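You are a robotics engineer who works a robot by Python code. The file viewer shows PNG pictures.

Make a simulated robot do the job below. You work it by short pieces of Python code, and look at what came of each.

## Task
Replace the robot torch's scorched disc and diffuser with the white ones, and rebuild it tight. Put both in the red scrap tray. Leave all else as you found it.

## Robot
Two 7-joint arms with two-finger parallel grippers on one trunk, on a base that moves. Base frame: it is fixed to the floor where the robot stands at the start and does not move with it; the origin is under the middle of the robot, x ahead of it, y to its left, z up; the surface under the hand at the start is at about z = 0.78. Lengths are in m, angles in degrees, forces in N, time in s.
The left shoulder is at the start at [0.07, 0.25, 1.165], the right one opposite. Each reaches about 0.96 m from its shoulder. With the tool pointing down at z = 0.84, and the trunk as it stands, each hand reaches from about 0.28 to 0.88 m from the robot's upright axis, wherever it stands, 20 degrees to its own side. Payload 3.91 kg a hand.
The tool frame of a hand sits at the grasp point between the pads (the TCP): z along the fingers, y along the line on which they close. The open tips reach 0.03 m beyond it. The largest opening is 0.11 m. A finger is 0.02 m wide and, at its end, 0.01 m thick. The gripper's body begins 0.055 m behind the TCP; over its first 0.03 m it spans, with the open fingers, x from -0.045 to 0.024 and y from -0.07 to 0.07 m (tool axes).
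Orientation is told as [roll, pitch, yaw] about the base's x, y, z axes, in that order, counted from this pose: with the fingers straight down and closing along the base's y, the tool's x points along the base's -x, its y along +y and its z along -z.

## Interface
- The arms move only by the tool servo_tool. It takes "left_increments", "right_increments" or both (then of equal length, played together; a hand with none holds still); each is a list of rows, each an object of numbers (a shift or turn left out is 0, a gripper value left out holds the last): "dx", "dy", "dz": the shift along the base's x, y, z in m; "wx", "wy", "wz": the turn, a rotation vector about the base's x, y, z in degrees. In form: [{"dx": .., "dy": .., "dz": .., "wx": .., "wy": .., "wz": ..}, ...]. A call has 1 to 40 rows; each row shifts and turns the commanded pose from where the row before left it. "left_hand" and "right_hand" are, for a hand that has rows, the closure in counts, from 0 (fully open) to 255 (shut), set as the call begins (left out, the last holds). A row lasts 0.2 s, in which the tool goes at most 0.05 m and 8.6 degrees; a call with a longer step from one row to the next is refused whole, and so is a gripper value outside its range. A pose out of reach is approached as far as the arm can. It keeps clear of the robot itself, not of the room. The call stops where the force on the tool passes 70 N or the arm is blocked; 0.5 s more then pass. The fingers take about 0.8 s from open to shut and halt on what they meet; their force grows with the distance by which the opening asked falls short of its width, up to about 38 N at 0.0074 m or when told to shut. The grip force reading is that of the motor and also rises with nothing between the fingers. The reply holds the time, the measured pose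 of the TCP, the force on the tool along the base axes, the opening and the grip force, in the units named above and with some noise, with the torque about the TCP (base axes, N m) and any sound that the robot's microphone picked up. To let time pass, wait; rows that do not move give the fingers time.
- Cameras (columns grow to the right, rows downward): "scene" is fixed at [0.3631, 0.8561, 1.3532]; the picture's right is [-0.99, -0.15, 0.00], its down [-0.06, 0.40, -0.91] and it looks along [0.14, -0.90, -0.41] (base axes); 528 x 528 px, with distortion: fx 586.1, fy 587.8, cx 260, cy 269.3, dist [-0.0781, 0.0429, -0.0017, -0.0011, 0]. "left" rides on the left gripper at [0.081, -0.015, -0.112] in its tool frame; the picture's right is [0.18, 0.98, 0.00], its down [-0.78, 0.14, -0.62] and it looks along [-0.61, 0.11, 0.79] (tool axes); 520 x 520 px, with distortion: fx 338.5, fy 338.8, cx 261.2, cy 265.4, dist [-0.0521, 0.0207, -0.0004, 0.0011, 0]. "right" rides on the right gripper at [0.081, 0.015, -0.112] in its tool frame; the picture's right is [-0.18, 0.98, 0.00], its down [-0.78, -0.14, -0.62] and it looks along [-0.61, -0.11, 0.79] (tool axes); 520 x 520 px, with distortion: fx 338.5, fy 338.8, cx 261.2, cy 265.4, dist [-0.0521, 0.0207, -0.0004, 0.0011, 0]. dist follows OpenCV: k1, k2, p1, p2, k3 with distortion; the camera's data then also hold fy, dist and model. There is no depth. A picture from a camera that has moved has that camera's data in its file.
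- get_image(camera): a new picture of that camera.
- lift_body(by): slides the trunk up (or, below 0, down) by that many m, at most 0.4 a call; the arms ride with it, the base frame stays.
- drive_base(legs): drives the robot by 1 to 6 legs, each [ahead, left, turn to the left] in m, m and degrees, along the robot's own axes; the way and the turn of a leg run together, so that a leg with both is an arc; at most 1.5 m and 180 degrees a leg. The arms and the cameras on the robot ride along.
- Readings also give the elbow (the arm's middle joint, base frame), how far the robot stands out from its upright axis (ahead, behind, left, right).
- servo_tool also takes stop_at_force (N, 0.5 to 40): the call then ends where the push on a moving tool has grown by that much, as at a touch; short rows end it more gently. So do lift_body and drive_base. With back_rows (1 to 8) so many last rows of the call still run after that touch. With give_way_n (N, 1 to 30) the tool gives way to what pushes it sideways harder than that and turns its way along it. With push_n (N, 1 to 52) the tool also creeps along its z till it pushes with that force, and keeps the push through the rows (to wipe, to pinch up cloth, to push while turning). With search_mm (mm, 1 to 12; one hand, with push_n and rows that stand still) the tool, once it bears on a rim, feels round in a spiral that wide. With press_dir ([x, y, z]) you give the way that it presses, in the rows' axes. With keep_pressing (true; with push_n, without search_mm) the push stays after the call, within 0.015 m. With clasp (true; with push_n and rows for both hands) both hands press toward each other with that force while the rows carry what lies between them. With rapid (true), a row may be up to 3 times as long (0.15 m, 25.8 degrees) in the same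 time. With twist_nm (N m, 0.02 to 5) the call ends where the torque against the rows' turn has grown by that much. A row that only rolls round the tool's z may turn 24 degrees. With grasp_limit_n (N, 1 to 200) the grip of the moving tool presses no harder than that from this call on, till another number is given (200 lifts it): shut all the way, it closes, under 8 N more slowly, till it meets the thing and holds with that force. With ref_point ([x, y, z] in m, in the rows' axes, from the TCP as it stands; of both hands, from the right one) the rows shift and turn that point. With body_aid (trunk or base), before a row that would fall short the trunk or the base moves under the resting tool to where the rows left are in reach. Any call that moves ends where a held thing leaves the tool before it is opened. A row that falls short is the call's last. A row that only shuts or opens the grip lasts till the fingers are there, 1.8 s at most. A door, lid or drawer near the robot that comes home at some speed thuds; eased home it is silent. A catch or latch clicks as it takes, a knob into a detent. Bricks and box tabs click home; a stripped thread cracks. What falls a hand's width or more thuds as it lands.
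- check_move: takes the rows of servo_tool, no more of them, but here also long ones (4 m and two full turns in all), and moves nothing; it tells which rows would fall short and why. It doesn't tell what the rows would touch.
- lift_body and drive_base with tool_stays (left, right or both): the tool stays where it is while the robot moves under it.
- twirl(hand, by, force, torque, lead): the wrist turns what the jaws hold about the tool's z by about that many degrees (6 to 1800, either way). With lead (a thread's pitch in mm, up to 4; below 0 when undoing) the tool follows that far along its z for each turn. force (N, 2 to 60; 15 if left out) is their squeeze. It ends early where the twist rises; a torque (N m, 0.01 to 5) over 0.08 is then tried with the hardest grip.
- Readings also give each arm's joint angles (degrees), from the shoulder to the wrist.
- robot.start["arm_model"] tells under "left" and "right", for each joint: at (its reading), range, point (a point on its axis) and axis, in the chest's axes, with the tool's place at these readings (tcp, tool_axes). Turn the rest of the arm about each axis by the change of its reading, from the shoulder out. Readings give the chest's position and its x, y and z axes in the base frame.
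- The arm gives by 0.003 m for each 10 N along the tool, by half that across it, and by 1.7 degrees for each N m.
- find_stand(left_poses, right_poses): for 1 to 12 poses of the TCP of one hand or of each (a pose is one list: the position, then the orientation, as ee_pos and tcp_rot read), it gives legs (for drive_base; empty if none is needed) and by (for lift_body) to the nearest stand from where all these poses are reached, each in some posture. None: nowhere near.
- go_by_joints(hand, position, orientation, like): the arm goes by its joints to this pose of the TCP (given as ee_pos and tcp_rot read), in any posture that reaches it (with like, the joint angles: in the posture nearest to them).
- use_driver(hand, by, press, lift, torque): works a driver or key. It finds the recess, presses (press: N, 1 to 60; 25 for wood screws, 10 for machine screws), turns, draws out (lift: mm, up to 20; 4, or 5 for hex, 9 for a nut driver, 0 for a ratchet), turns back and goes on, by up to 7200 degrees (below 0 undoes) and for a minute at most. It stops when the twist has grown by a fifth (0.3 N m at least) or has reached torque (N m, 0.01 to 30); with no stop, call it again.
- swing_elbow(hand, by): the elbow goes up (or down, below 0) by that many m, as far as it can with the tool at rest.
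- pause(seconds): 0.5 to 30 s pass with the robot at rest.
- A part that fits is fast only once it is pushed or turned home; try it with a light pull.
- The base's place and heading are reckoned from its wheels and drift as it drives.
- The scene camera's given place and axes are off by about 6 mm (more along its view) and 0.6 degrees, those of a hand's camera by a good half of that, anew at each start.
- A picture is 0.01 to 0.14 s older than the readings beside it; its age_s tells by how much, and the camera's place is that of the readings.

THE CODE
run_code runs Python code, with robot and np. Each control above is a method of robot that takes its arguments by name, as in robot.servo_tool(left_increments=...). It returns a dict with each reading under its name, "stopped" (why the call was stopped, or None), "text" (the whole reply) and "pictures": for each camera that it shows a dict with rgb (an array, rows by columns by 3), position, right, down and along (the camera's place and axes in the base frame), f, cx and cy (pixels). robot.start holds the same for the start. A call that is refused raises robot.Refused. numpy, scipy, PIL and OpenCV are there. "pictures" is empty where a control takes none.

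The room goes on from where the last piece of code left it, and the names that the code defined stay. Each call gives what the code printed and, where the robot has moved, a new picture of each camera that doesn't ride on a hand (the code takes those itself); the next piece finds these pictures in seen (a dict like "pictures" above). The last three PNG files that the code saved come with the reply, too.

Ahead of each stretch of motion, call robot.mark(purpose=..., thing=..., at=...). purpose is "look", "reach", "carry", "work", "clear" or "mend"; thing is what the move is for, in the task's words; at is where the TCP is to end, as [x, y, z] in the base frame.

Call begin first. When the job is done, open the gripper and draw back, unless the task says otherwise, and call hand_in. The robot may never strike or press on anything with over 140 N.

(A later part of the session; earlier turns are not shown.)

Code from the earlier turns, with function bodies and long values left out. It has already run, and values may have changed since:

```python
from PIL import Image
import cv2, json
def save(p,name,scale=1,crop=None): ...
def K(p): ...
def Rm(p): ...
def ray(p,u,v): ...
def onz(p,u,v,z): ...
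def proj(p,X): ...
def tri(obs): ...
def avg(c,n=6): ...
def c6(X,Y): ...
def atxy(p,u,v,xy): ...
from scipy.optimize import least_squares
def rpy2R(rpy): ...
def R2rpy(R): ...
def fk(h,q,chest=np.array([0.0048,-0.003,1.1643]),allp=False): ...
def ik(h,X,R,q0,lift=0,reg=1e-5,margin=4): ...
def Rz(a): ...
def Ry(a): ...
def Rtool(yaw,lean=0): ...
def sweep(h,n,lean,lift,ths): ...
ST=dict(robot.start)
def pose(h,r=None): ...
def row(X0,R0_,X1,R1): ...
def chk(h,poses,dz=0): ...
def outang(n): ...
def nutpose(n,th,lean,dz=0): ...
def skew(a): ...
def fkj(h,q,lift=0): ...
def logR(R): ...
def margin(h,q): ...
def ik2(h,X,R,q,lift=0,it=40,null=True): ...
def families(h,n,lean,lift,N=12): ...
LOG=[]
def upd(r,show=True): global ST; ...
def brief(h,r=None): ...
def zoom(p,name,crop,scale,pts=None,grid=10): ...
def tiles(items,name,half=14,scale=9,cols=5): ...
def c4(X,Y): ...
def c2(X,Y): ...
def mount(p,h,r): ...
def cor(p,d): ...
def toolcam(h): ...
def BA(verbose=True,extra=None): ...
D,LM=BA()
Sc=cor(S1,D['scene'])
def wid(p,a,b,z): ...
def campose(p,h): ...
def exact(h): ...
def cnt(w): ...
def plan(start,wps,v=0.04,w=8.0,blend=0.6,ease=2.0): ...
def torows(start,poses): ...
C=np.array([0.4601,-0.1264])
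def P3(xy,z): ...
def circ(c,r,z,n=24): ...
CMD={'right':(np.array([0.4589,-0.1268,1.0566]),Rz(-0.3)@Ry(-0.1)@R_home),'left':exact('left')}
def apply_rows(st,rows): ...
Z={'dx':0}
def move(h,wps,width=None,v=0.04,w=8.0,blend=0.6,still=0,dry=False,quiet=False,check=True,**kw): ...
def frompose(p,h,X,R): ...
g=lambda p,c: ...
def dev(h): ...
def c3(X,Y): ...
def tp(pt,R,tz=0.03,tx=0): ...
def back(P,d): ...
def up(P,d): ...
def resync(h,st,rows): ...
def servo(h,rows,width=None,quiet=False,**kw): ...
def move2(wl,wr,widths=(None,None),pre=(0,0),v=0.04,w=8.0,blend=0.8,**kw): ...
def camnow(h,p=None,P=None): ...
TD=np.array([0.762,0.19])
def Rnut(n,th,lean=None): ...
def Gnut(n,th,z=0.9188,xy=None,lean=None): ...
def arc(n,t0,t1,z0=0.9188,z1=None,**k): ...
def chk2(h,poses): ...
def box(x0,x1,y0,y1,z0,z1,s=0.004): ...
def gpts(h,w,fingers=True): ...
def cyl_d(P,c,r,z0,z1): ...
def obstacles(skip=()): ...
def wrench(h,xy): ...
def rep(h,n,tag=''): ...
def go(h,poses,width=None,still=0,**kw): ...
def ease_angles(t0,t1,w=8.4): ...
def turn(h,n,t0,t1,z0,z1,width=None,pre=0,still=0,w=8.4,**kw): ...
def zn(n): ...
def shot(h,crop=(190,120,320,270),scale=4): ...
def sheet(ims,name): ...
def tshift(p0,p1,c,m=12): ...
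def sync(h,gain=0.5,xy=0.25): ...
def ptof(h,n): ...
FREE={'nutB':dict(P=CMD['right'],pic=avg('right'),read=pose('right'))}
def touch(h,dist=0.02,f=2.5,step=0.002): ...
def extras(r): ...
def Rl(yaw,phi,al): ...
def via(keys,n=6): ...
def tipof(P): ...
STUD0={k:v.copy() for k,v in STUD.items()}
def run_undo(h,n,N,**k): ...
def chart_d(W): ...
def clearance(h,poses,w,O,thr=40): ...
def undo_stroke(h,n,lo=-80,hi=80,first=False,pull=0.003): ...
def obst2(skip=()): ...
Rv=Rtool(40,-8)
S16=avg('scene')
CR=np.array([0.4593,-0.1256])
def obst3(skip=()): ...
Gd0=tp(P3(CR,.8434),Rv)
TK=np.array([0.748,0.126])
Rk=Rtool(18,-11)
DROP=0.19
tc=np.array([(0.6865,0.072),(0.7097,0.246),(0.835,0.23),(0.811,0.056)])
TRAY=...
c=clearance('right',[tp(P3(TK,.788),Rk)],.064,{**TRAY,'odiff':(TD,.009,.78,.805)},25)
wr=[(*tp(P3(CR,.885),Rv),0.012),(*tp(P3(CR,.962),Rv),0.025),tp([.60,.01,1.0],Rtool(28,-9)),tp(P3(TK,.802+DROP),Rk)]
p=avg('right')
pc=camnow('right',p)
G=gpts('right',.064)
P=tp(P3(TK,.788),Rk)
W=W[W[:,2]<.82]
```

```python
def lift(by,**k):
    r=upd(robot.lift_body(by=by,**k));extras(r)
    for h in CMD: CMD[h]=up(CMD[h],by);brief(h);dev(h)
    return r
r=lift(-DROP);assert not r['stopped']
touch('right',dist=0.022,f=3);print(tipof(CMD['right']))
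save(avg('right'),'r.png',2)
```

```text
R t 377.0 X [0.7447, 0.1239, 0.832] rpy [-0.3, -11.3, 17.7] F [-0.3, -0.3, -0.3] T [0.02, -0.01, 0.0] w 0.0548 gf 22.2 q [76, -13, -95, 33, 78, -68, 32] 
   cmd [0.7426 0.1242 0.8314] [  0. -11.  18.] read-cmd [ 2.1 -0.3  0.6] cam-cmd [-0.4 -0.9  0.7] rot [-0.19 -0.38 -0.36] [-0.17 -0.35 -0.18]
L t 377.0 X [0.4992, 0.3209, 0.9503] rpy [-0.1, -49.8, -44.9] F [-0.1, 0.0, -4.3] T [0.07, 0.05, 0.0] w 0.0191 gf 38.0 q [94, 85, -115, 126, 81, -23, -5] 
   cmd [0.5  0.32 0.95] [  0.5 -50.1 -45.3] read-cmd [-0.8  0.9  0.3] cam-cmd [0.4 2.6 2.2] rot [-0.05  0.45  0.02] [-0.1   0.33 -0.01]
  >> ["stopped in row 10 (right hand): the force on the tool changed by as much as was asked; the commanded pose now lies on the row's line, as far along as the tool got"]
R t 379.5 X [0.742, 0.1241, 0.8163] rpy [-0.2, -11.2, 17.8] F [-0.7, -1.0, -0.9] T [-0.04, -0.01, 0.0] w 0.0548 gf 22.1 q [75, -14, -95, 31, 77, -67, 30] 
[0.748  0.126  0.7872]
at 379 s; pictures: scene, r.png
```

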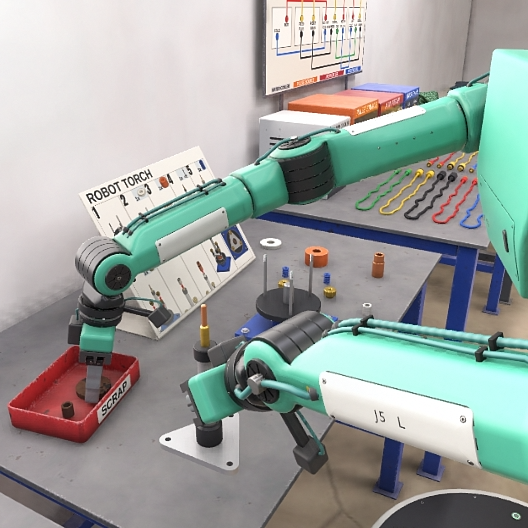

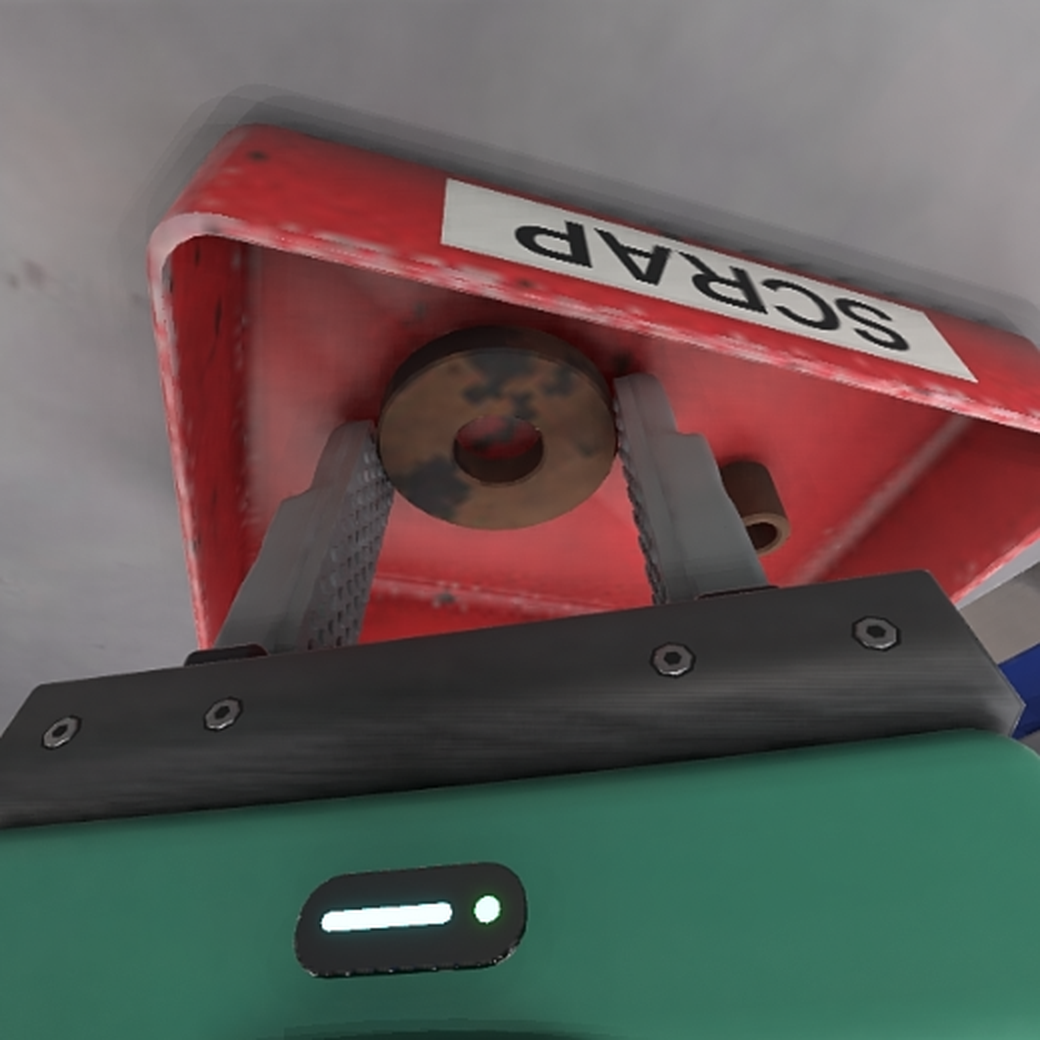

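```python
robot.mark(purpose='clear',thing='scorched disc',at=(CMD['right'][0]+[0,0,DROP]).tolist())
servo('right',[Z]*2,width=0.065)
lift(DROP)
WD=LM['disc'][:2]+np.array([-.0008,.0008])
robot.mark(purpose='reach',thing='white disc',at=tp(P3(WD,.784),Rv)[0].tolist())
wr=[tp([.56,-.08,1.0],Rtool(26,-9)),tp([.51,-.40,.97],Rv),tp(P3(WD,.89),Rv),(*tp(P3(WD,.835),Rv),0.025)]
pl=plan(CMD['right'],wr+[tp(P3(WD,.784),Rv)],.04);c=clearance('right',pl,.076,obst3(),70);print(c)
move('right',wr,width=0.076,v=0.045,blend=1.0)
p=avg('right');pc=camnow('right',p);R17=p
zoom(p,'r.png',(130,50,400,320),4,proj(pc,circ(WD,.028,.79)+circ(WD,.011,.79,12)),20)
```

```text
R t 380.2 X [0.7421, 0.124, 0.8158] rpy [0.2, -11.2, 17.7] F [-1.0, 0.0, 0.1] T [0.03, 0.01, 0.0] w 0.0651 gf 0.2 q [75, -14, -94, 31, 77, -67, 30] 
R t 383.2 X [0.7425, 0.1235, 1.0057] rpy [0.1, -11.0, 17.8] F [0.0, 0.0, 0.8] T [0.05, -0.04, -0.01] w 0.0651 gf 0.1 q [74, -14, -94, 31, 77, -67, 30] 
   cmd [0.7426 0.1242 1.0066] [  0. -11.  18.] read-cmd [-0.1 -0.7 -0.9] cam-cmd [ 1.5 -1.6 -0.8] rot [ 0.09  0.03 -0.18] [ 0.05 -0.02 -0.25]
L t 383.2 X [0.5001, 0.3234, 1.1393] rpy [-0.1, -49.8, -44.9] F [-0.4, -0.6, -5.0] T [0.04, 0.06, -0.02] w 0.0191 gf 37.5 q [94, 85, -116, 126, 81, -23, -6] 
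   cmd [0.5  0.32 1.14] [  0.5 -50.1 -45.3] read-cmd [ 0.1  3.4 -0.7] cam-cmd [0.9 3.  1.4] rot [-0.05  0.45  0.02] [-0.09  0.31 -0.11]
{'studA': 61.1, 'pblock': 67.3, 'table': 2.6}
R t 388.7 X [0.5445, -0.5457, 0.8648] rpy [0.0, -8.2, 39.6] F [-1.0, 0.2, 0.5] T [0.01, -0.01, -0.01] w 0.076 gf 0.0 q [64, 64, -106, 74, 95, -42, -32] 
   cmd [ 0.5454 -0.5461  0.8647] [ 0. -8. 40.] read-cmd [-0.9  0.4  0.1] cam-cmd [-0.5 -1.  -0.4] rot [ 0.13 -0.15 -0.4 ] [ 0.02 -0.34 -0.38]
at 389 s; pictures: scene, r.png
```

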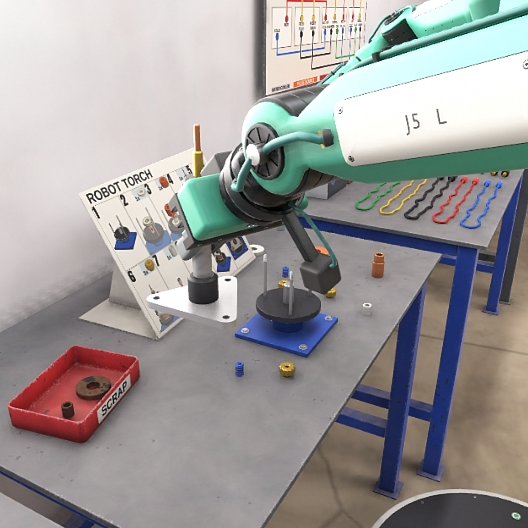

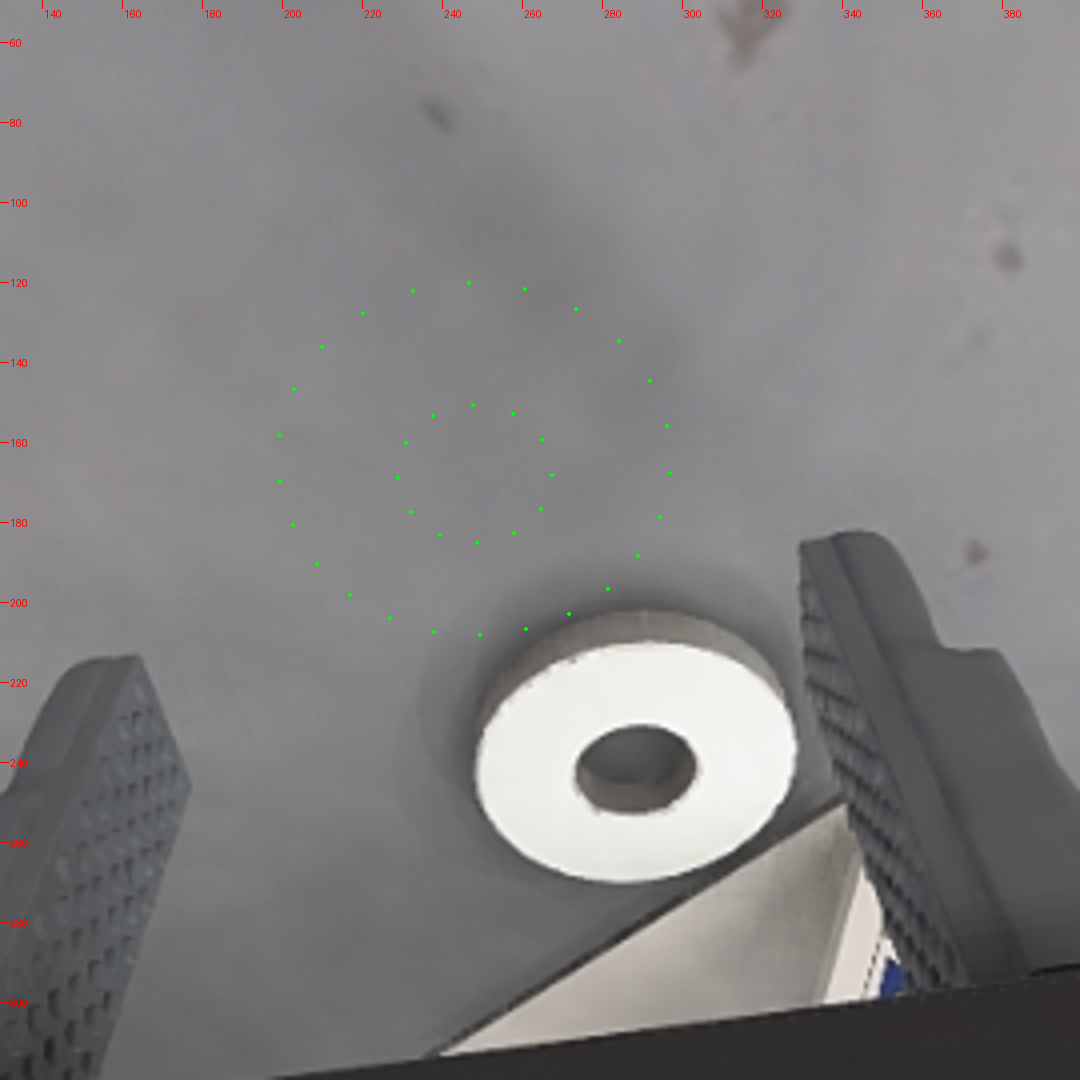

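```python
S17=avg('scene')
print(onz(pc,288.5,241.6,.79),WD)
for uv in [(236,313),(340,249),(335,300)]: print(uv,onz(pc,*uv,.783))
print(LM['ch1'])
sheet([zoom(S16,None,(200,200,350,330),5),zoom(S17,None,(200,200,350,330),5)],'s.png')
save(R17,'r.png',2)
d=np.abs(S17['rgb'].astype(int)-S16['rgb']).sum(2).clip(0,255).astype(np.uint8);Image.fromarray(d).resize((1056,1056)).save('d.png')
for l in LOG[-3:]: print(l['text'][-400:])
```

```text
[ 0.5849 -0.4922  0.79  ] [ 0.5486 -0.5435]
(236, 313) [ 0.6847 -0.4828  0.783 ]
(340, 249) [ 0.5779 -0.4502  0.783 ]
(335, 300) [ 0.6281 -0.4145  0.783 ]
[ 0.5738 -0.4484  0.7852]
les: [74.6, -13.6, -94.4, 31.1, 77.1, -66.7, 30.2]
right_elbow: [0.4384, -0.1335, 1.0901]
right joints allow a turn about the tool's z of: [140.0, -200.0]
trunk travel left (down, up): [-0.631, 0.309]
robot x, y, heading: [0.0006, -0.0031, -0.1]
stands out: [0.779, 0.29, 0.725, 0.319]
chest position: [0.005, 0.003, 1.1956]
chest axes: [[1.0, 0.0, -0.004], [0.0, 1.0, -0.0025], [0.004, 0.0025, 1.0]]
_gripper_width: 0.0651
right_finger_force: 0.1
right_joint angles: [74.5, -13.8, -94.2, 30.7, 76.9, -66.9, 29.9]
right_elbow: [0.437, -0.1343, 1.2817]
trunk travel left (down, up): [-0.821, 0.119]
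robot x, y, heading: [0.0006, -0.0031, -0.1]
stands out: [0.779, 0.29, 0.725, 0.318]
chest position: [0.0047, 0.0033, 1.3862]
chest axes: [[1.0, 0.0, -0.0042], [0.0, 1.0, -0.0025], [0.0042, 0.0025, 1.0]]
[64.4, 63.8, -106.3, 73.5, 95.4, -41.9, -32.1]
right_elbow: [0.2409, -0.6006, 1.2981]
right joints allow a turn about the tool's z of: [210.0, -140.0]
trunk travel left (down, up): [-0.821, 0.119]
robot x, y, heading: [0.0006, -0.0031, -0.1]
stands out: [0.593, 0.29, 0.722, 0.672]
chest position: [0.0033, -0.0001, 1.384]
chest axes: [[1.0, 0.0, -0.0032], [0.0, 1.0, -0.0001], [0.0032, 0.0001, 1.0]]
at 389 s; pictures: s.png, r.png, d.png
```

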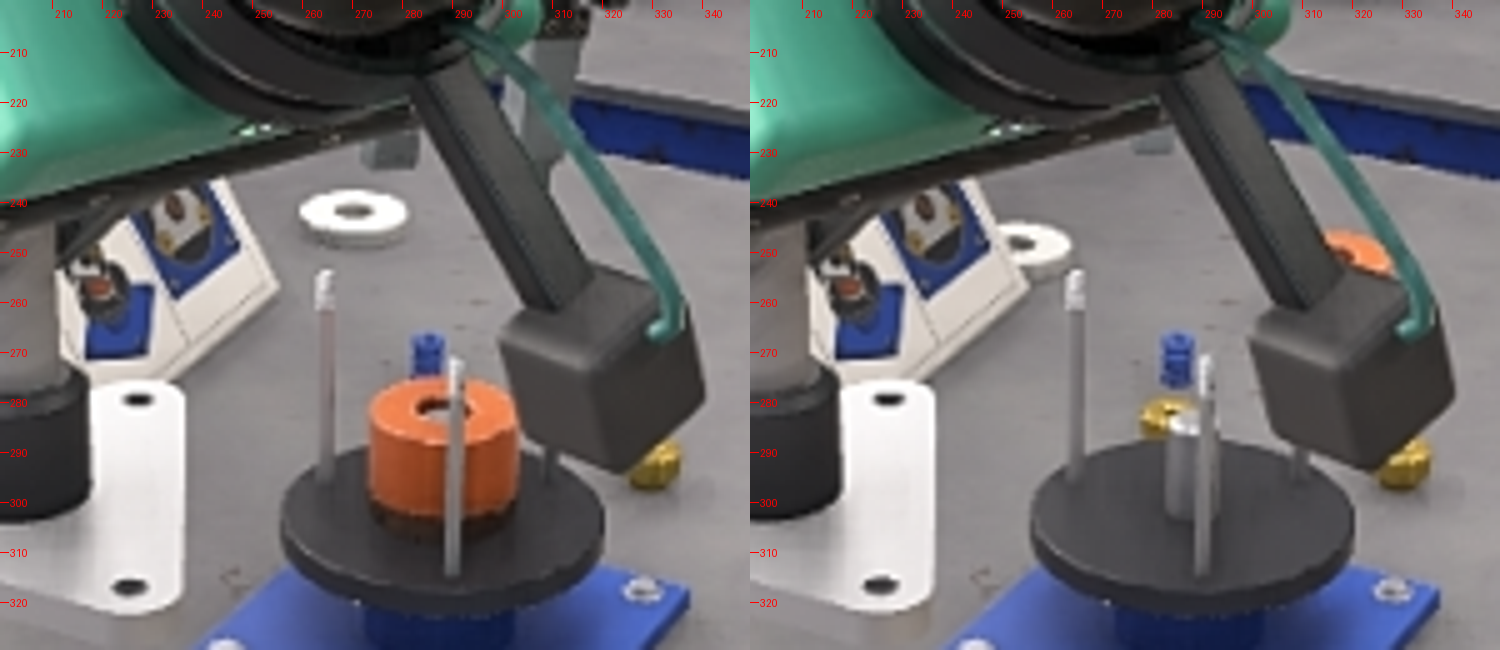

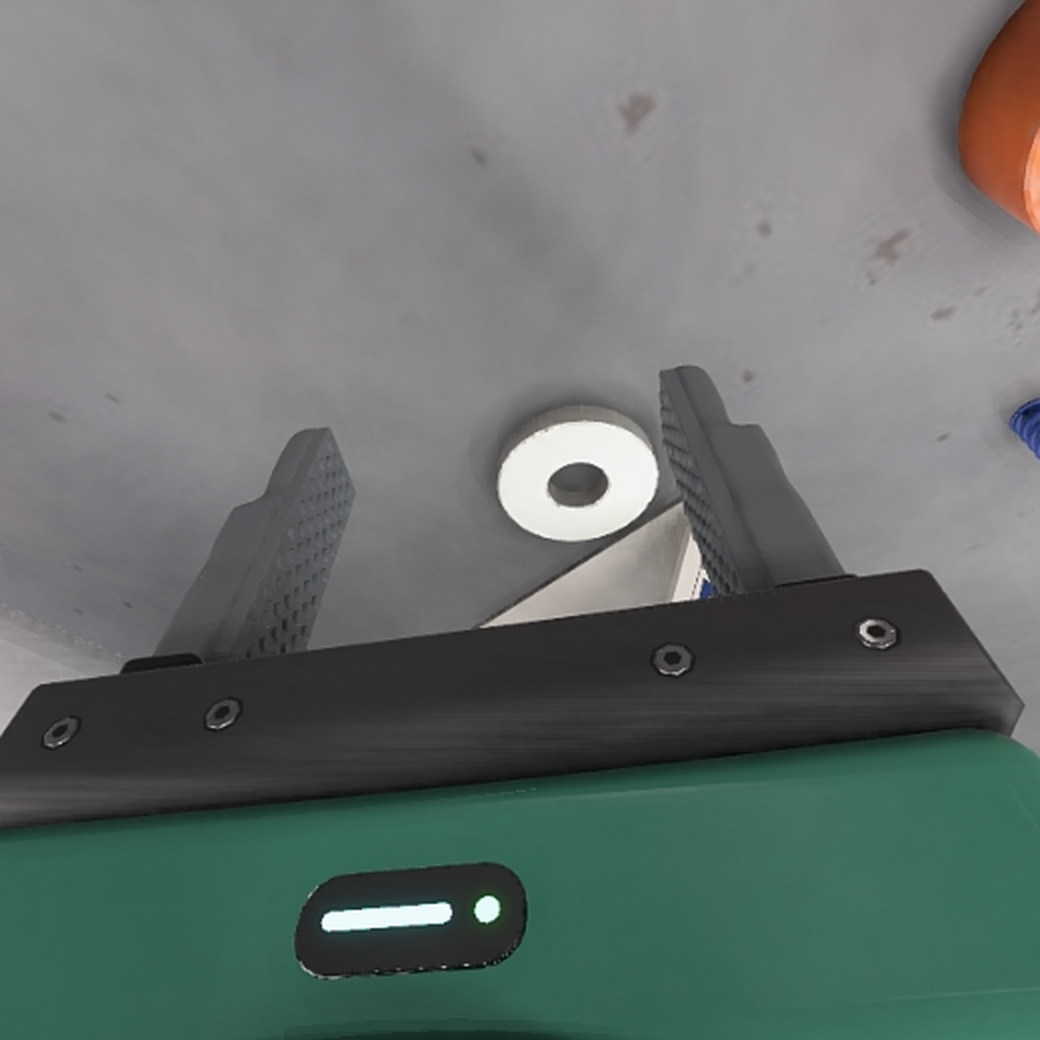

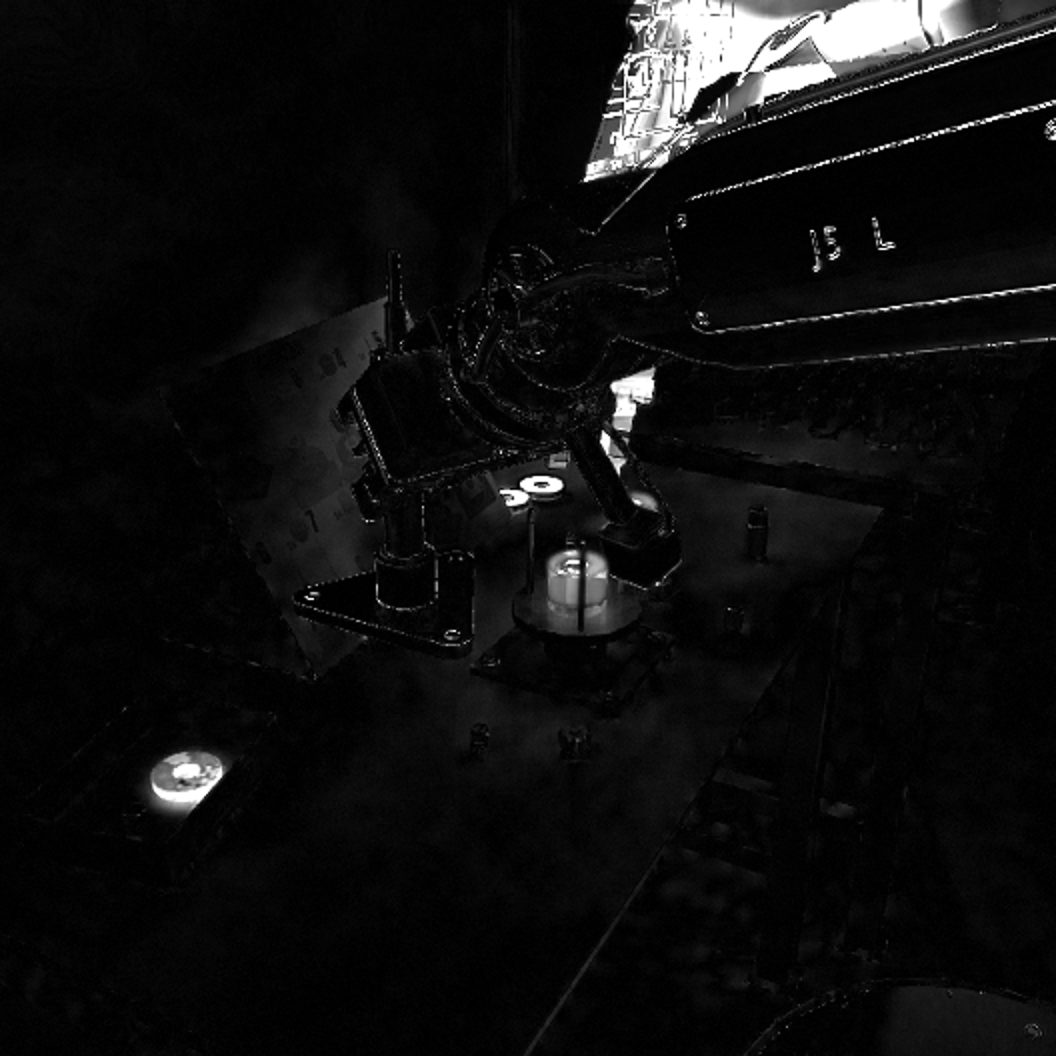

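```python
WD=onz(pc,288.5,241.3,.79)[:2]
for yaw in (55,65,73,80): print(yaw,clearance('right',[tp(P3(WD,z),Rtool(yaw,-8)) for z in (.784,.81,.85,.9)],.072,obst3(),70))
Rw=Rtool(70,-8)
wr=[tp(P3(WD+[-.012,-.02],.826),Rtool(62,-8)),tp(P3(WD,.808),Rw)]
c=clearance('right',plan(CMD['right'],wr,.02),.076,obst3(),70);print(c);assert c['chart']>6
robot.mark(purpose='reach',thing='white disc',at=tp(P3(WD,.784),Rw)[0].tolist())
move('right',wr,width=0.072,v=0.02)
p=avg('right');pc=camnow('right',p);R18=p
zoom(p,'r.png',(130,50,400,320),4,proj(pc,circ(WD,.028,.79)+circ(WD,.011,.79,12)),20)
```

```text
55 {'table': 2.6, 'chart': 15.4}
65 {'table': 2.6, 'chart': 11.8}
73 {'table': 2.6, 'chart': 7.7}
80 {'table': 2.6, 'chart': 3.5}
{'table': 26.6, 'chart': 10.6}
R t 390.5 X [0.5842, -0.4962, 0.8357] rpy [0.2, -8.3, 69.4] F [-0.5, 0.5, 0.0] T [0.02, 0.01, 0.02] w 0.072 gf 0.0 q [62, 54, -104, 64, 100, -46, -64] 
   cmd [ 0.5832 -0.4963  0.8377] [ 0. -8. 70.] read-cmd [ 1.   0.1 -2. ] cam-cmd [-1.1  0.1 -1.5] rot [ 0.35  0.08 -0.57] [ 0.52  0.12 -0.4 ]
at 391 s; pictures: scene, r.png
```

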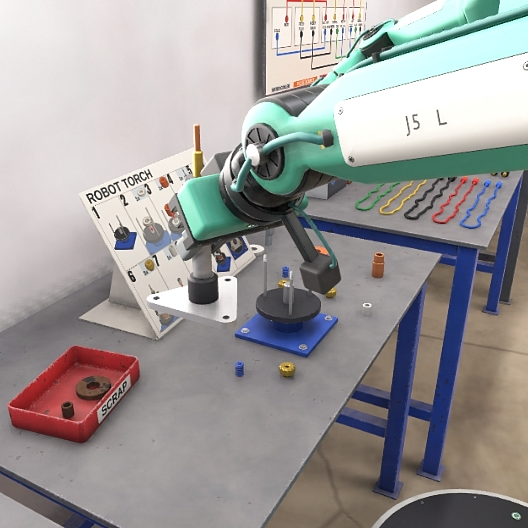

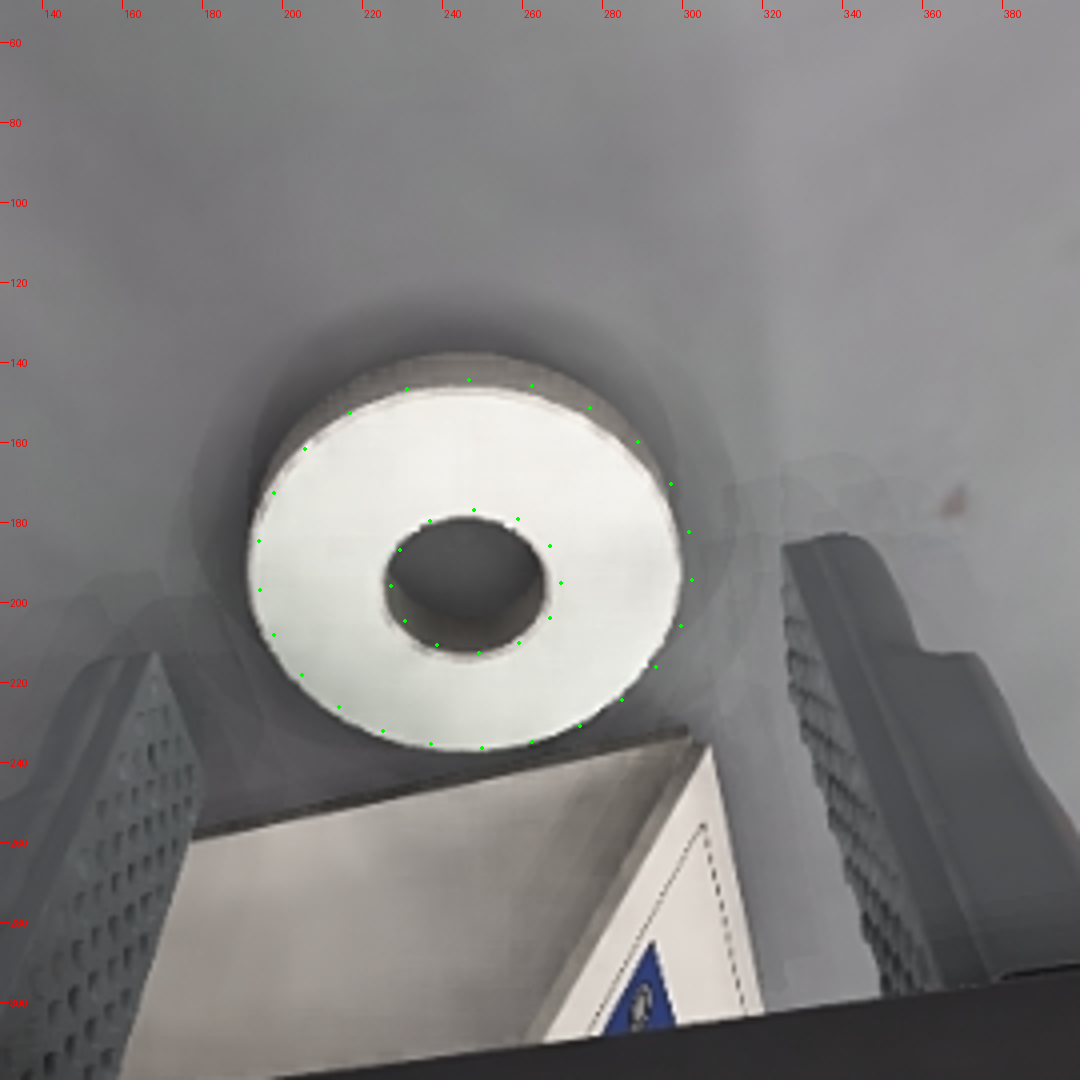

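```python
CMD['right']=up(CMD['right'],-0.0012)
pc=camnow('right',p);WD=onz(pc,245.9,195.9,.79)[:2];print(WD)
Gw=tp(P3(WD,.7836),Rw)
st=CMD['right'];rows=torows(st,[(st[0]+(Gw[0]-st[0])*np.array([min(1,2*f),min(1,2*f),f]),Rw) for f in np.linspace(0,1,6)[1:]])
r=servo('right',rows,stop_at_force=3);print(tipof(CMD['right']))
servo('right',[Z]*5,width=0,grasp_limit_n=22)
robot.mark(purpose='carry',thing='white disc',at=Gd0[0].tolist())
move('right',[tp(P3(WD+[-.006,-.012],.815),Rw)],v=0.015)
WDP=avg('right')
sheet([zoom(FREE['disc']['pic'],None,(150,110,350,320),4,None,20),zoom(WDP,None,(150,110,350,320),4,None,20)],'r.png')
```

```text
[ 0.5855 -0.4936]
R t 391.9 X [0.585, -0.498, 0.8144] rpy [0.1, -8.3, 69.3] F [-0.6, -0.2, 0.8] T [-0.02, -0.01, 0.01] w 0.072 gf 0.1 q [60, 52, -103, 60, 102, -45, -67] 
[ 0.5855 -0.4936  0.7836]
R t 393.9 X [0.5854, -0.4983, 0.8146] rpy [0.1, -8.4, 69.4] F [0.3, 0.0, -0.2] T [0.06, 0.01, 0.01] w 0.0538 gf 22.2 q [60, 52, -103, 60, 102, -45, -67] 
R t 395.2 X [0.5782, -0.5108, 0.8464] rpy [0.0, -8.3, 69.4] F [-0.4, -0.3, 0.1] T [-0.01, 0.01, 0.01] w 0.0538 gf 22.1 q [63, 56, -104, 65, 101, -46, -65] 
   cmd [ 0.578  -0.5096  0.8447] [ 0. -8. 70.] read-cmd [ 0.2 -1.2  1.7] cam-cmd [ 0.9 -1.8  2.5] rot [ 0.28 -0.1  -0.6 ] [ 0.36 -0.11 -0.48]
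at 395 s; pictures: scene, r.png
```

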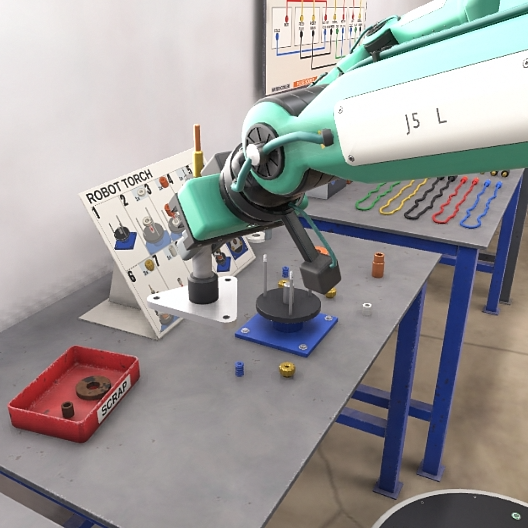

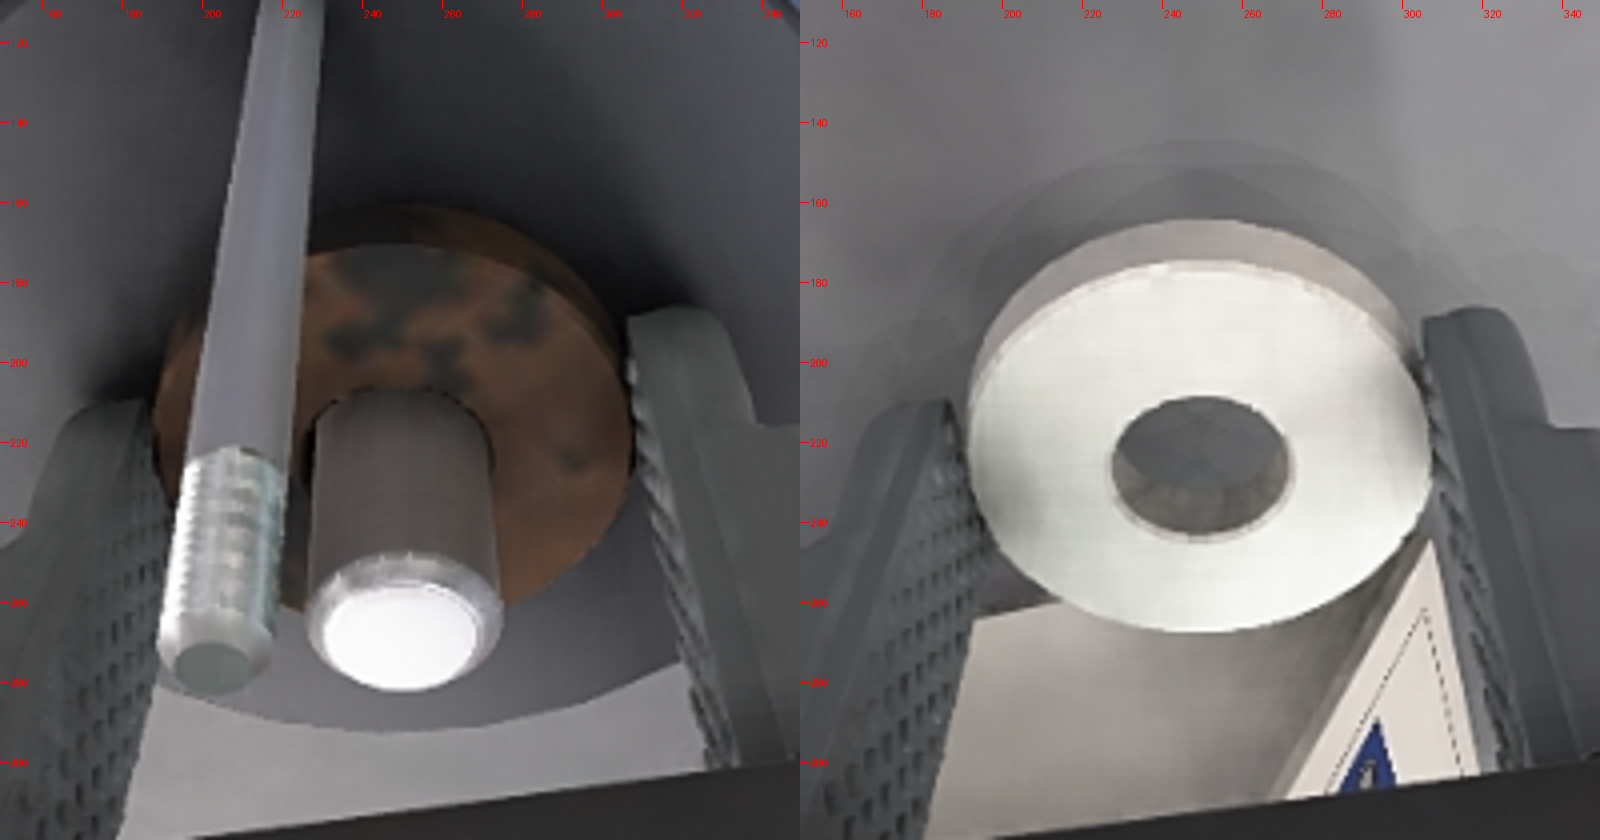

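```python
from scipy.ndimage import map_coordinates
def fitcirc(pc,c,z,r,angs,free=('x','y','r'),band=4,sign=0,chan=None,it=3,show=None,sig=0.5):
    """fit a horizontal circle to picture edges. angs: base-frame angles (deg) used"""
    img=pc['rgb'].astype(float)
    img=cv2.GaussianBlur(img,(0,0),sig)
    if chan is not None: img=(img@np.array(chan,float))[...,None]
    P=dict(x=c[0],y=c[1],z=z,r=r);a=np.radians(np.array(angs,float))
    def pts(P,dr=0): return proj(pc,np.c_[P['x']+(P['r']+dr)*np.cos(a),P['y']+(P['r']+dr)*np.sin(a),np.full(len(a),P['z'])])
    for k in range(it):
        p0=pts(P);a0=a.copy();a=a0+.01;t=pts(P)-p0;a=a0;n=np.c_[t[:,1],-t[:,0]];n/=np.linalg.norm(n,axis=1)[:,None]
        n*=np.sign(((pts(P,.001)-p0)*n).sum(1))[:,None]
        b=band if k==0 else max(1.5,band/2);s=np.arange(-b,b+.01,.1)
        Q=p0[:,None]+s[None,:,None]*n[:,None]
        V=np.stack([map_coordinates(img[...,ch],[Q[...,1],Q[...,0]],order=3) for ch in range(img.shape[2])],-1)
        g=np.gradient(V,axis=1);g=np.linalg.norm(g,axis=2) if sign==0 else sign*g.sum(2)
        E=p0+s[g.argmax(1)][:,None]*n
        def f(x):
            PP={**P,**dict(zip(free,x))};return ((pts(PP)-E)*n).sum(1)
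        so=least_squares(f,[P[k_] for k_ in free],x_scale=1e-3,loss='cauchy',f_scale=0.4);P.update(zip(free,so.x))
    if show:
        lo=(E.min(0)-15).astype(int);hi=(E.max(0)+15).astype(int)
        zoom(pc,show,(lo[0],lo[1],hi[0],hi[1]),max(3,900//int((hi-lo).max())),E,20)
    return np.array([P['x'],P['y'],P['z'],P['r']]),round(float(np.median(np.abs(so.fun))),2)
CMD['right']=up(CMD['right'],0.0015)
pw=camnow('right',WDP);tipw=tipof(CMD['right'])
A=list(range(0,360,6))
f1=fitcirc(pw,tipw[:2]+[.0004,.001],tipw[2]+.0065,.0275,[a for a in A],free=('x','y','z'),sign=-1,show='a.png');print(f1,f1[0][:3]-tipw)
for r_ in (.027,.0275,.028):
    f1=fitcirc(pw,tipw[:2]+[.0004,.001],tipw[2]+.0065,r_,[a for a in A if not 200<a<300],free=('x','y','z'),sign=-1);print(r_,f1,f1[0][:3]-tipw)
for dz in (.005,.006,.007):
    f1=fitcirc(pw,tipw[:2]+[.0004,.001],tipw[2]+dz,.0275,A,free=('x','y','r'),sign=-1);print(dz,f1,f1[0][:3]-tipw)
p18=cor(frompose(R18,'right',*tp(P3(onz(camnow('right',R17,tp(P3(LM['disc'][:2]+np.array([-.0008,.0008]),.835),Rv)),288.5,241.3,.79)[:2],.8075),Rw)),D['right'])
print('on table',fitcirc(p18,WD,.79,.0275,A,free=('x','y','r'),sign=-1))
po=camnow('right',FREE['disc']['pic'],FREE['disc']['P']);tipo=tipof(FREE['disc']['P'])
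print('pin',fitcirc(po,CR,.875,.008,A,free=('x','y','r'),sign=-1,show='b.png'),CR)
```

```text
(array([ 0.5794, -0.505 ,  0.8231,  0.0275]), 0.17) [-0.      0.0006  0.0066]
0.027 (array([ 0.5797, -0.5046,  0.8233,  0.027 ]), 0.11) [0.0002 0.0011 0.0068]
0.0275 (array([ 0.5806, -0.503 ,  0.821 ,  0.0275]), 0.11) [0.0012 0.0027 0.0045]
0.028 (array([ 0.5816, -0.5013,  0.8187,  0.028 ]), 0.11) [0.0021 0.0043 0.0022]
0.005 (array([ 0.5801, -0.5039,  0.8215,  0.0279]), 0.2) [0.0006 0.0018 0.005 ]
0.006 (array([ 0.5797, -0.5046,  0.8225,  0.0276]), 0.2) [0.0002 0.0011 0.006 ]
0.007 (array([ 0.5793, -0.5053,  0.8235,  0.0274]), 0.19) [-0.0002  0.0004  0.007 ]
on table (array([ 0.586 , -0.4929,  0.79  ,  0.0278]), 0.1)
pin (array([ 0.4614, -0.124 ,  0.875 ,  0.0083]), 0.24) [ 0.4593 -0.1256]
at 395 s; pictures: a.png, b.png
```

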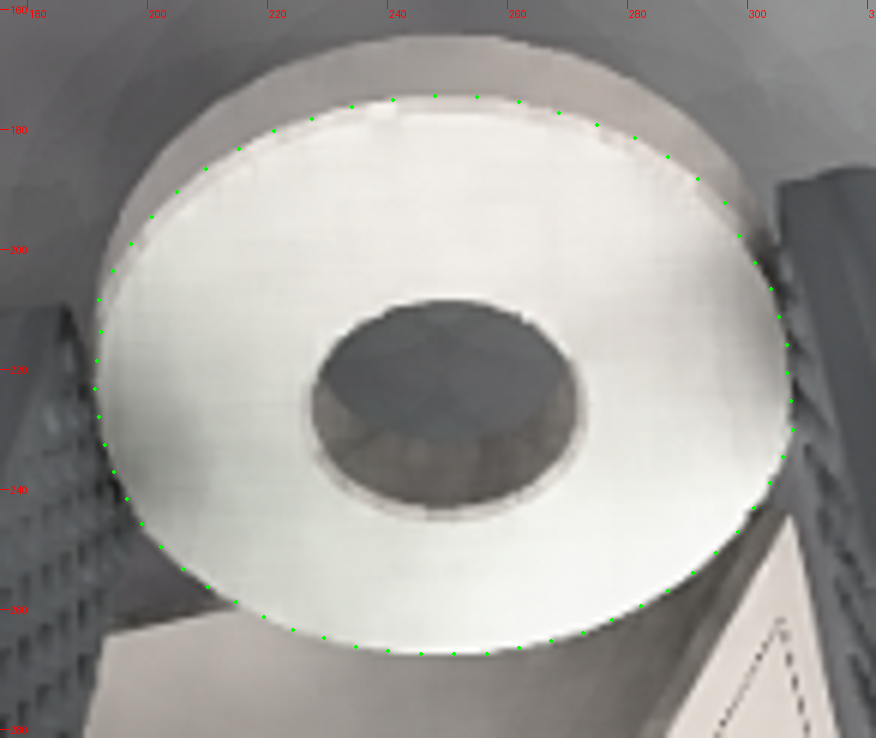

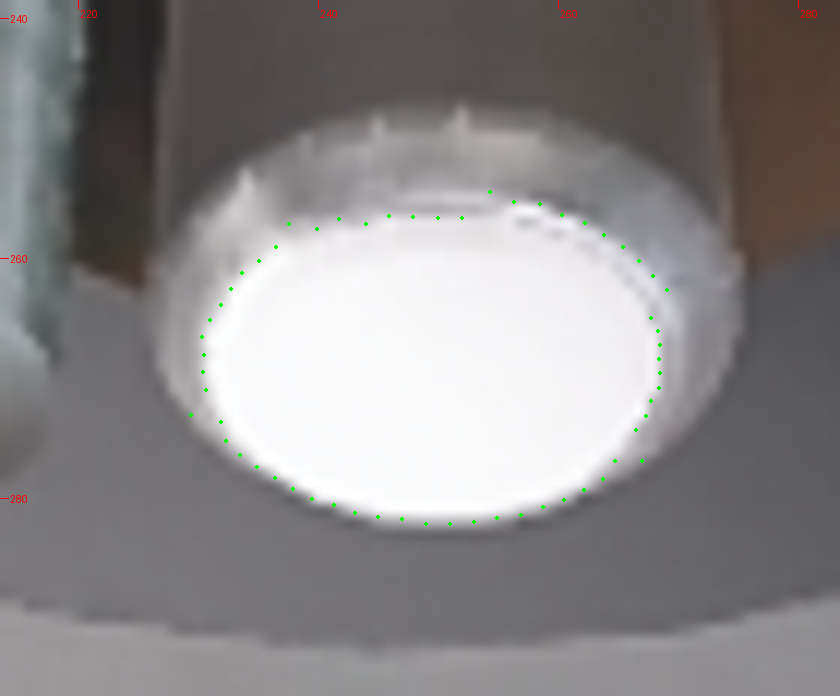

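```python
fw=np.array([np.cos(np.radians(40)),np.sin(np.radians(40))])
PIN=np.array([0.4595,-0.1254]);aim=PIN-0.0016*fw
wr=[tp([.54,-.50,.90],Rtool(60,-8)),tp([.48,-.30,.965],Rtool(45,-8)),tp(P3(aim,.962),Rv),(*tp(P3(aim,.888),Rv),0.02)]
c=clearance('right',plan(CMD['right'],wr,.04,blend=.6),.056,obst3(),70);print(c)
move('right',wr,v=0.04,blend=.6)
p=avg('right');pc=camnow('right',p);R19=p
zoom(p,'r.png',(130,0,400,320),4,proj(pc,circ(PIN,.008,.877)+circ(STUD0['B']+[-.0008,.0008],.002,.927,8)+circ(STUD0['A']+[-.0008,.0008],.002,.927,8)+[LM['b2']+[-.0008,.0008,0],LM['b4']+[-.0008,.0008,0]]),20)
```

```text
{'flange': 46.6, 'studA': 14.7, 'studB': 34.4, 'studC': 14.0, 'table': 44.0, 'chart': 30.5}
R t 399.8 X [0.4558, -0.1303, 0.9169] rpy [0.0, -8.2, 39.9] F [-0.3, 0.5, 0.1] T [0.01, 0.0, -0.02] w 0.0538 gf 22.6 q [66, 39, -107, 112, 53, -63, 44] 
   cmd [ 0.4551 -0.1291  0.9177] [ 0. -8. 40.] read-cmd [ 0.7 -1.2 -0.8] cam-cmd [ 0.6 -0.8 -0.3] rot [ 0.13 -0.15 -0.1 ] [ 0.23 -0.19 -0.05]
at 400 s; pictures: scene, r.png
```

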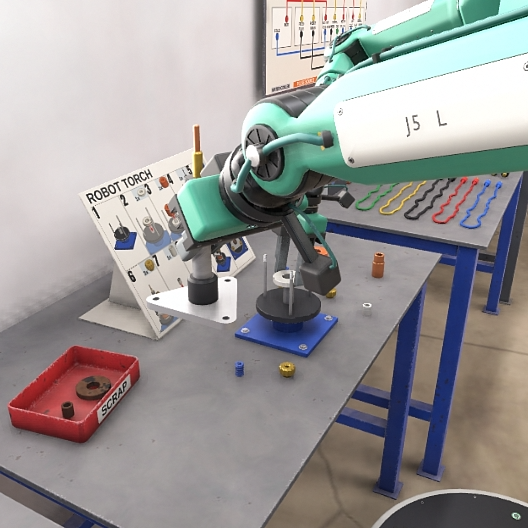

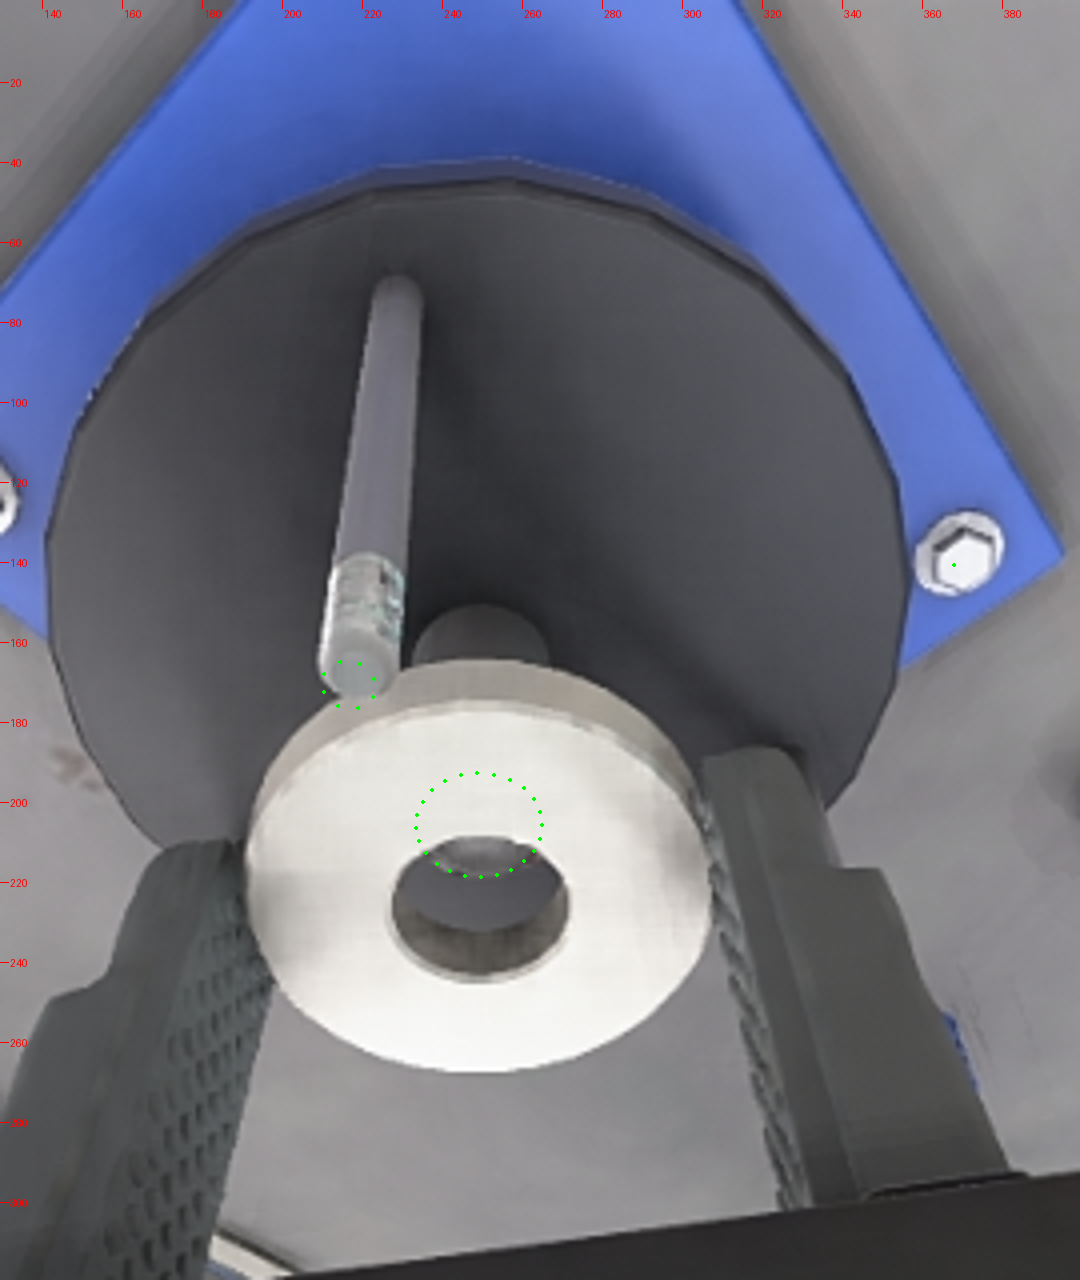

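```python
yt=CMD['right'][1][:,1]
r=servo('right',[{'dx':.0005*yt[0],'dy':.0005*yt[1],'dz':-.003}]+[{'dz':-.003}]*6+[{'dz':-.004}]*4+[{'dz':-.002}]*6,stop_at_force=4);print(tipof(CMD['right']))
p=avg('right');zoom(p,'r.png',(130,100,400,320),4,None,20)
zoom(avg('scene'),'s.png',(240,240,340,340),8,proj(Sc,circ(C,.028,.85)+circ(C,.028,.84)))
```

```text
R t 403.7 X [0.4554, -0.1313, 0.8755] rpy [0.1, -8.2, 39.9] F [-0.9, 0.4, -0.6] T [0.02, 0.04, 0.0] w 0.0538 gf 22.7 q [63, 37, -108, 106, 50, -59, 44] 
  >> ["stopped in row 17 (right hand): the force on the tool changed by as much as was asked; the commanded pose now lies on the row's line, as far along as the tool got"]
[ 0.458  -0.126   0.8447]
at 404 s; pictures: scene, r.png, s.png
```

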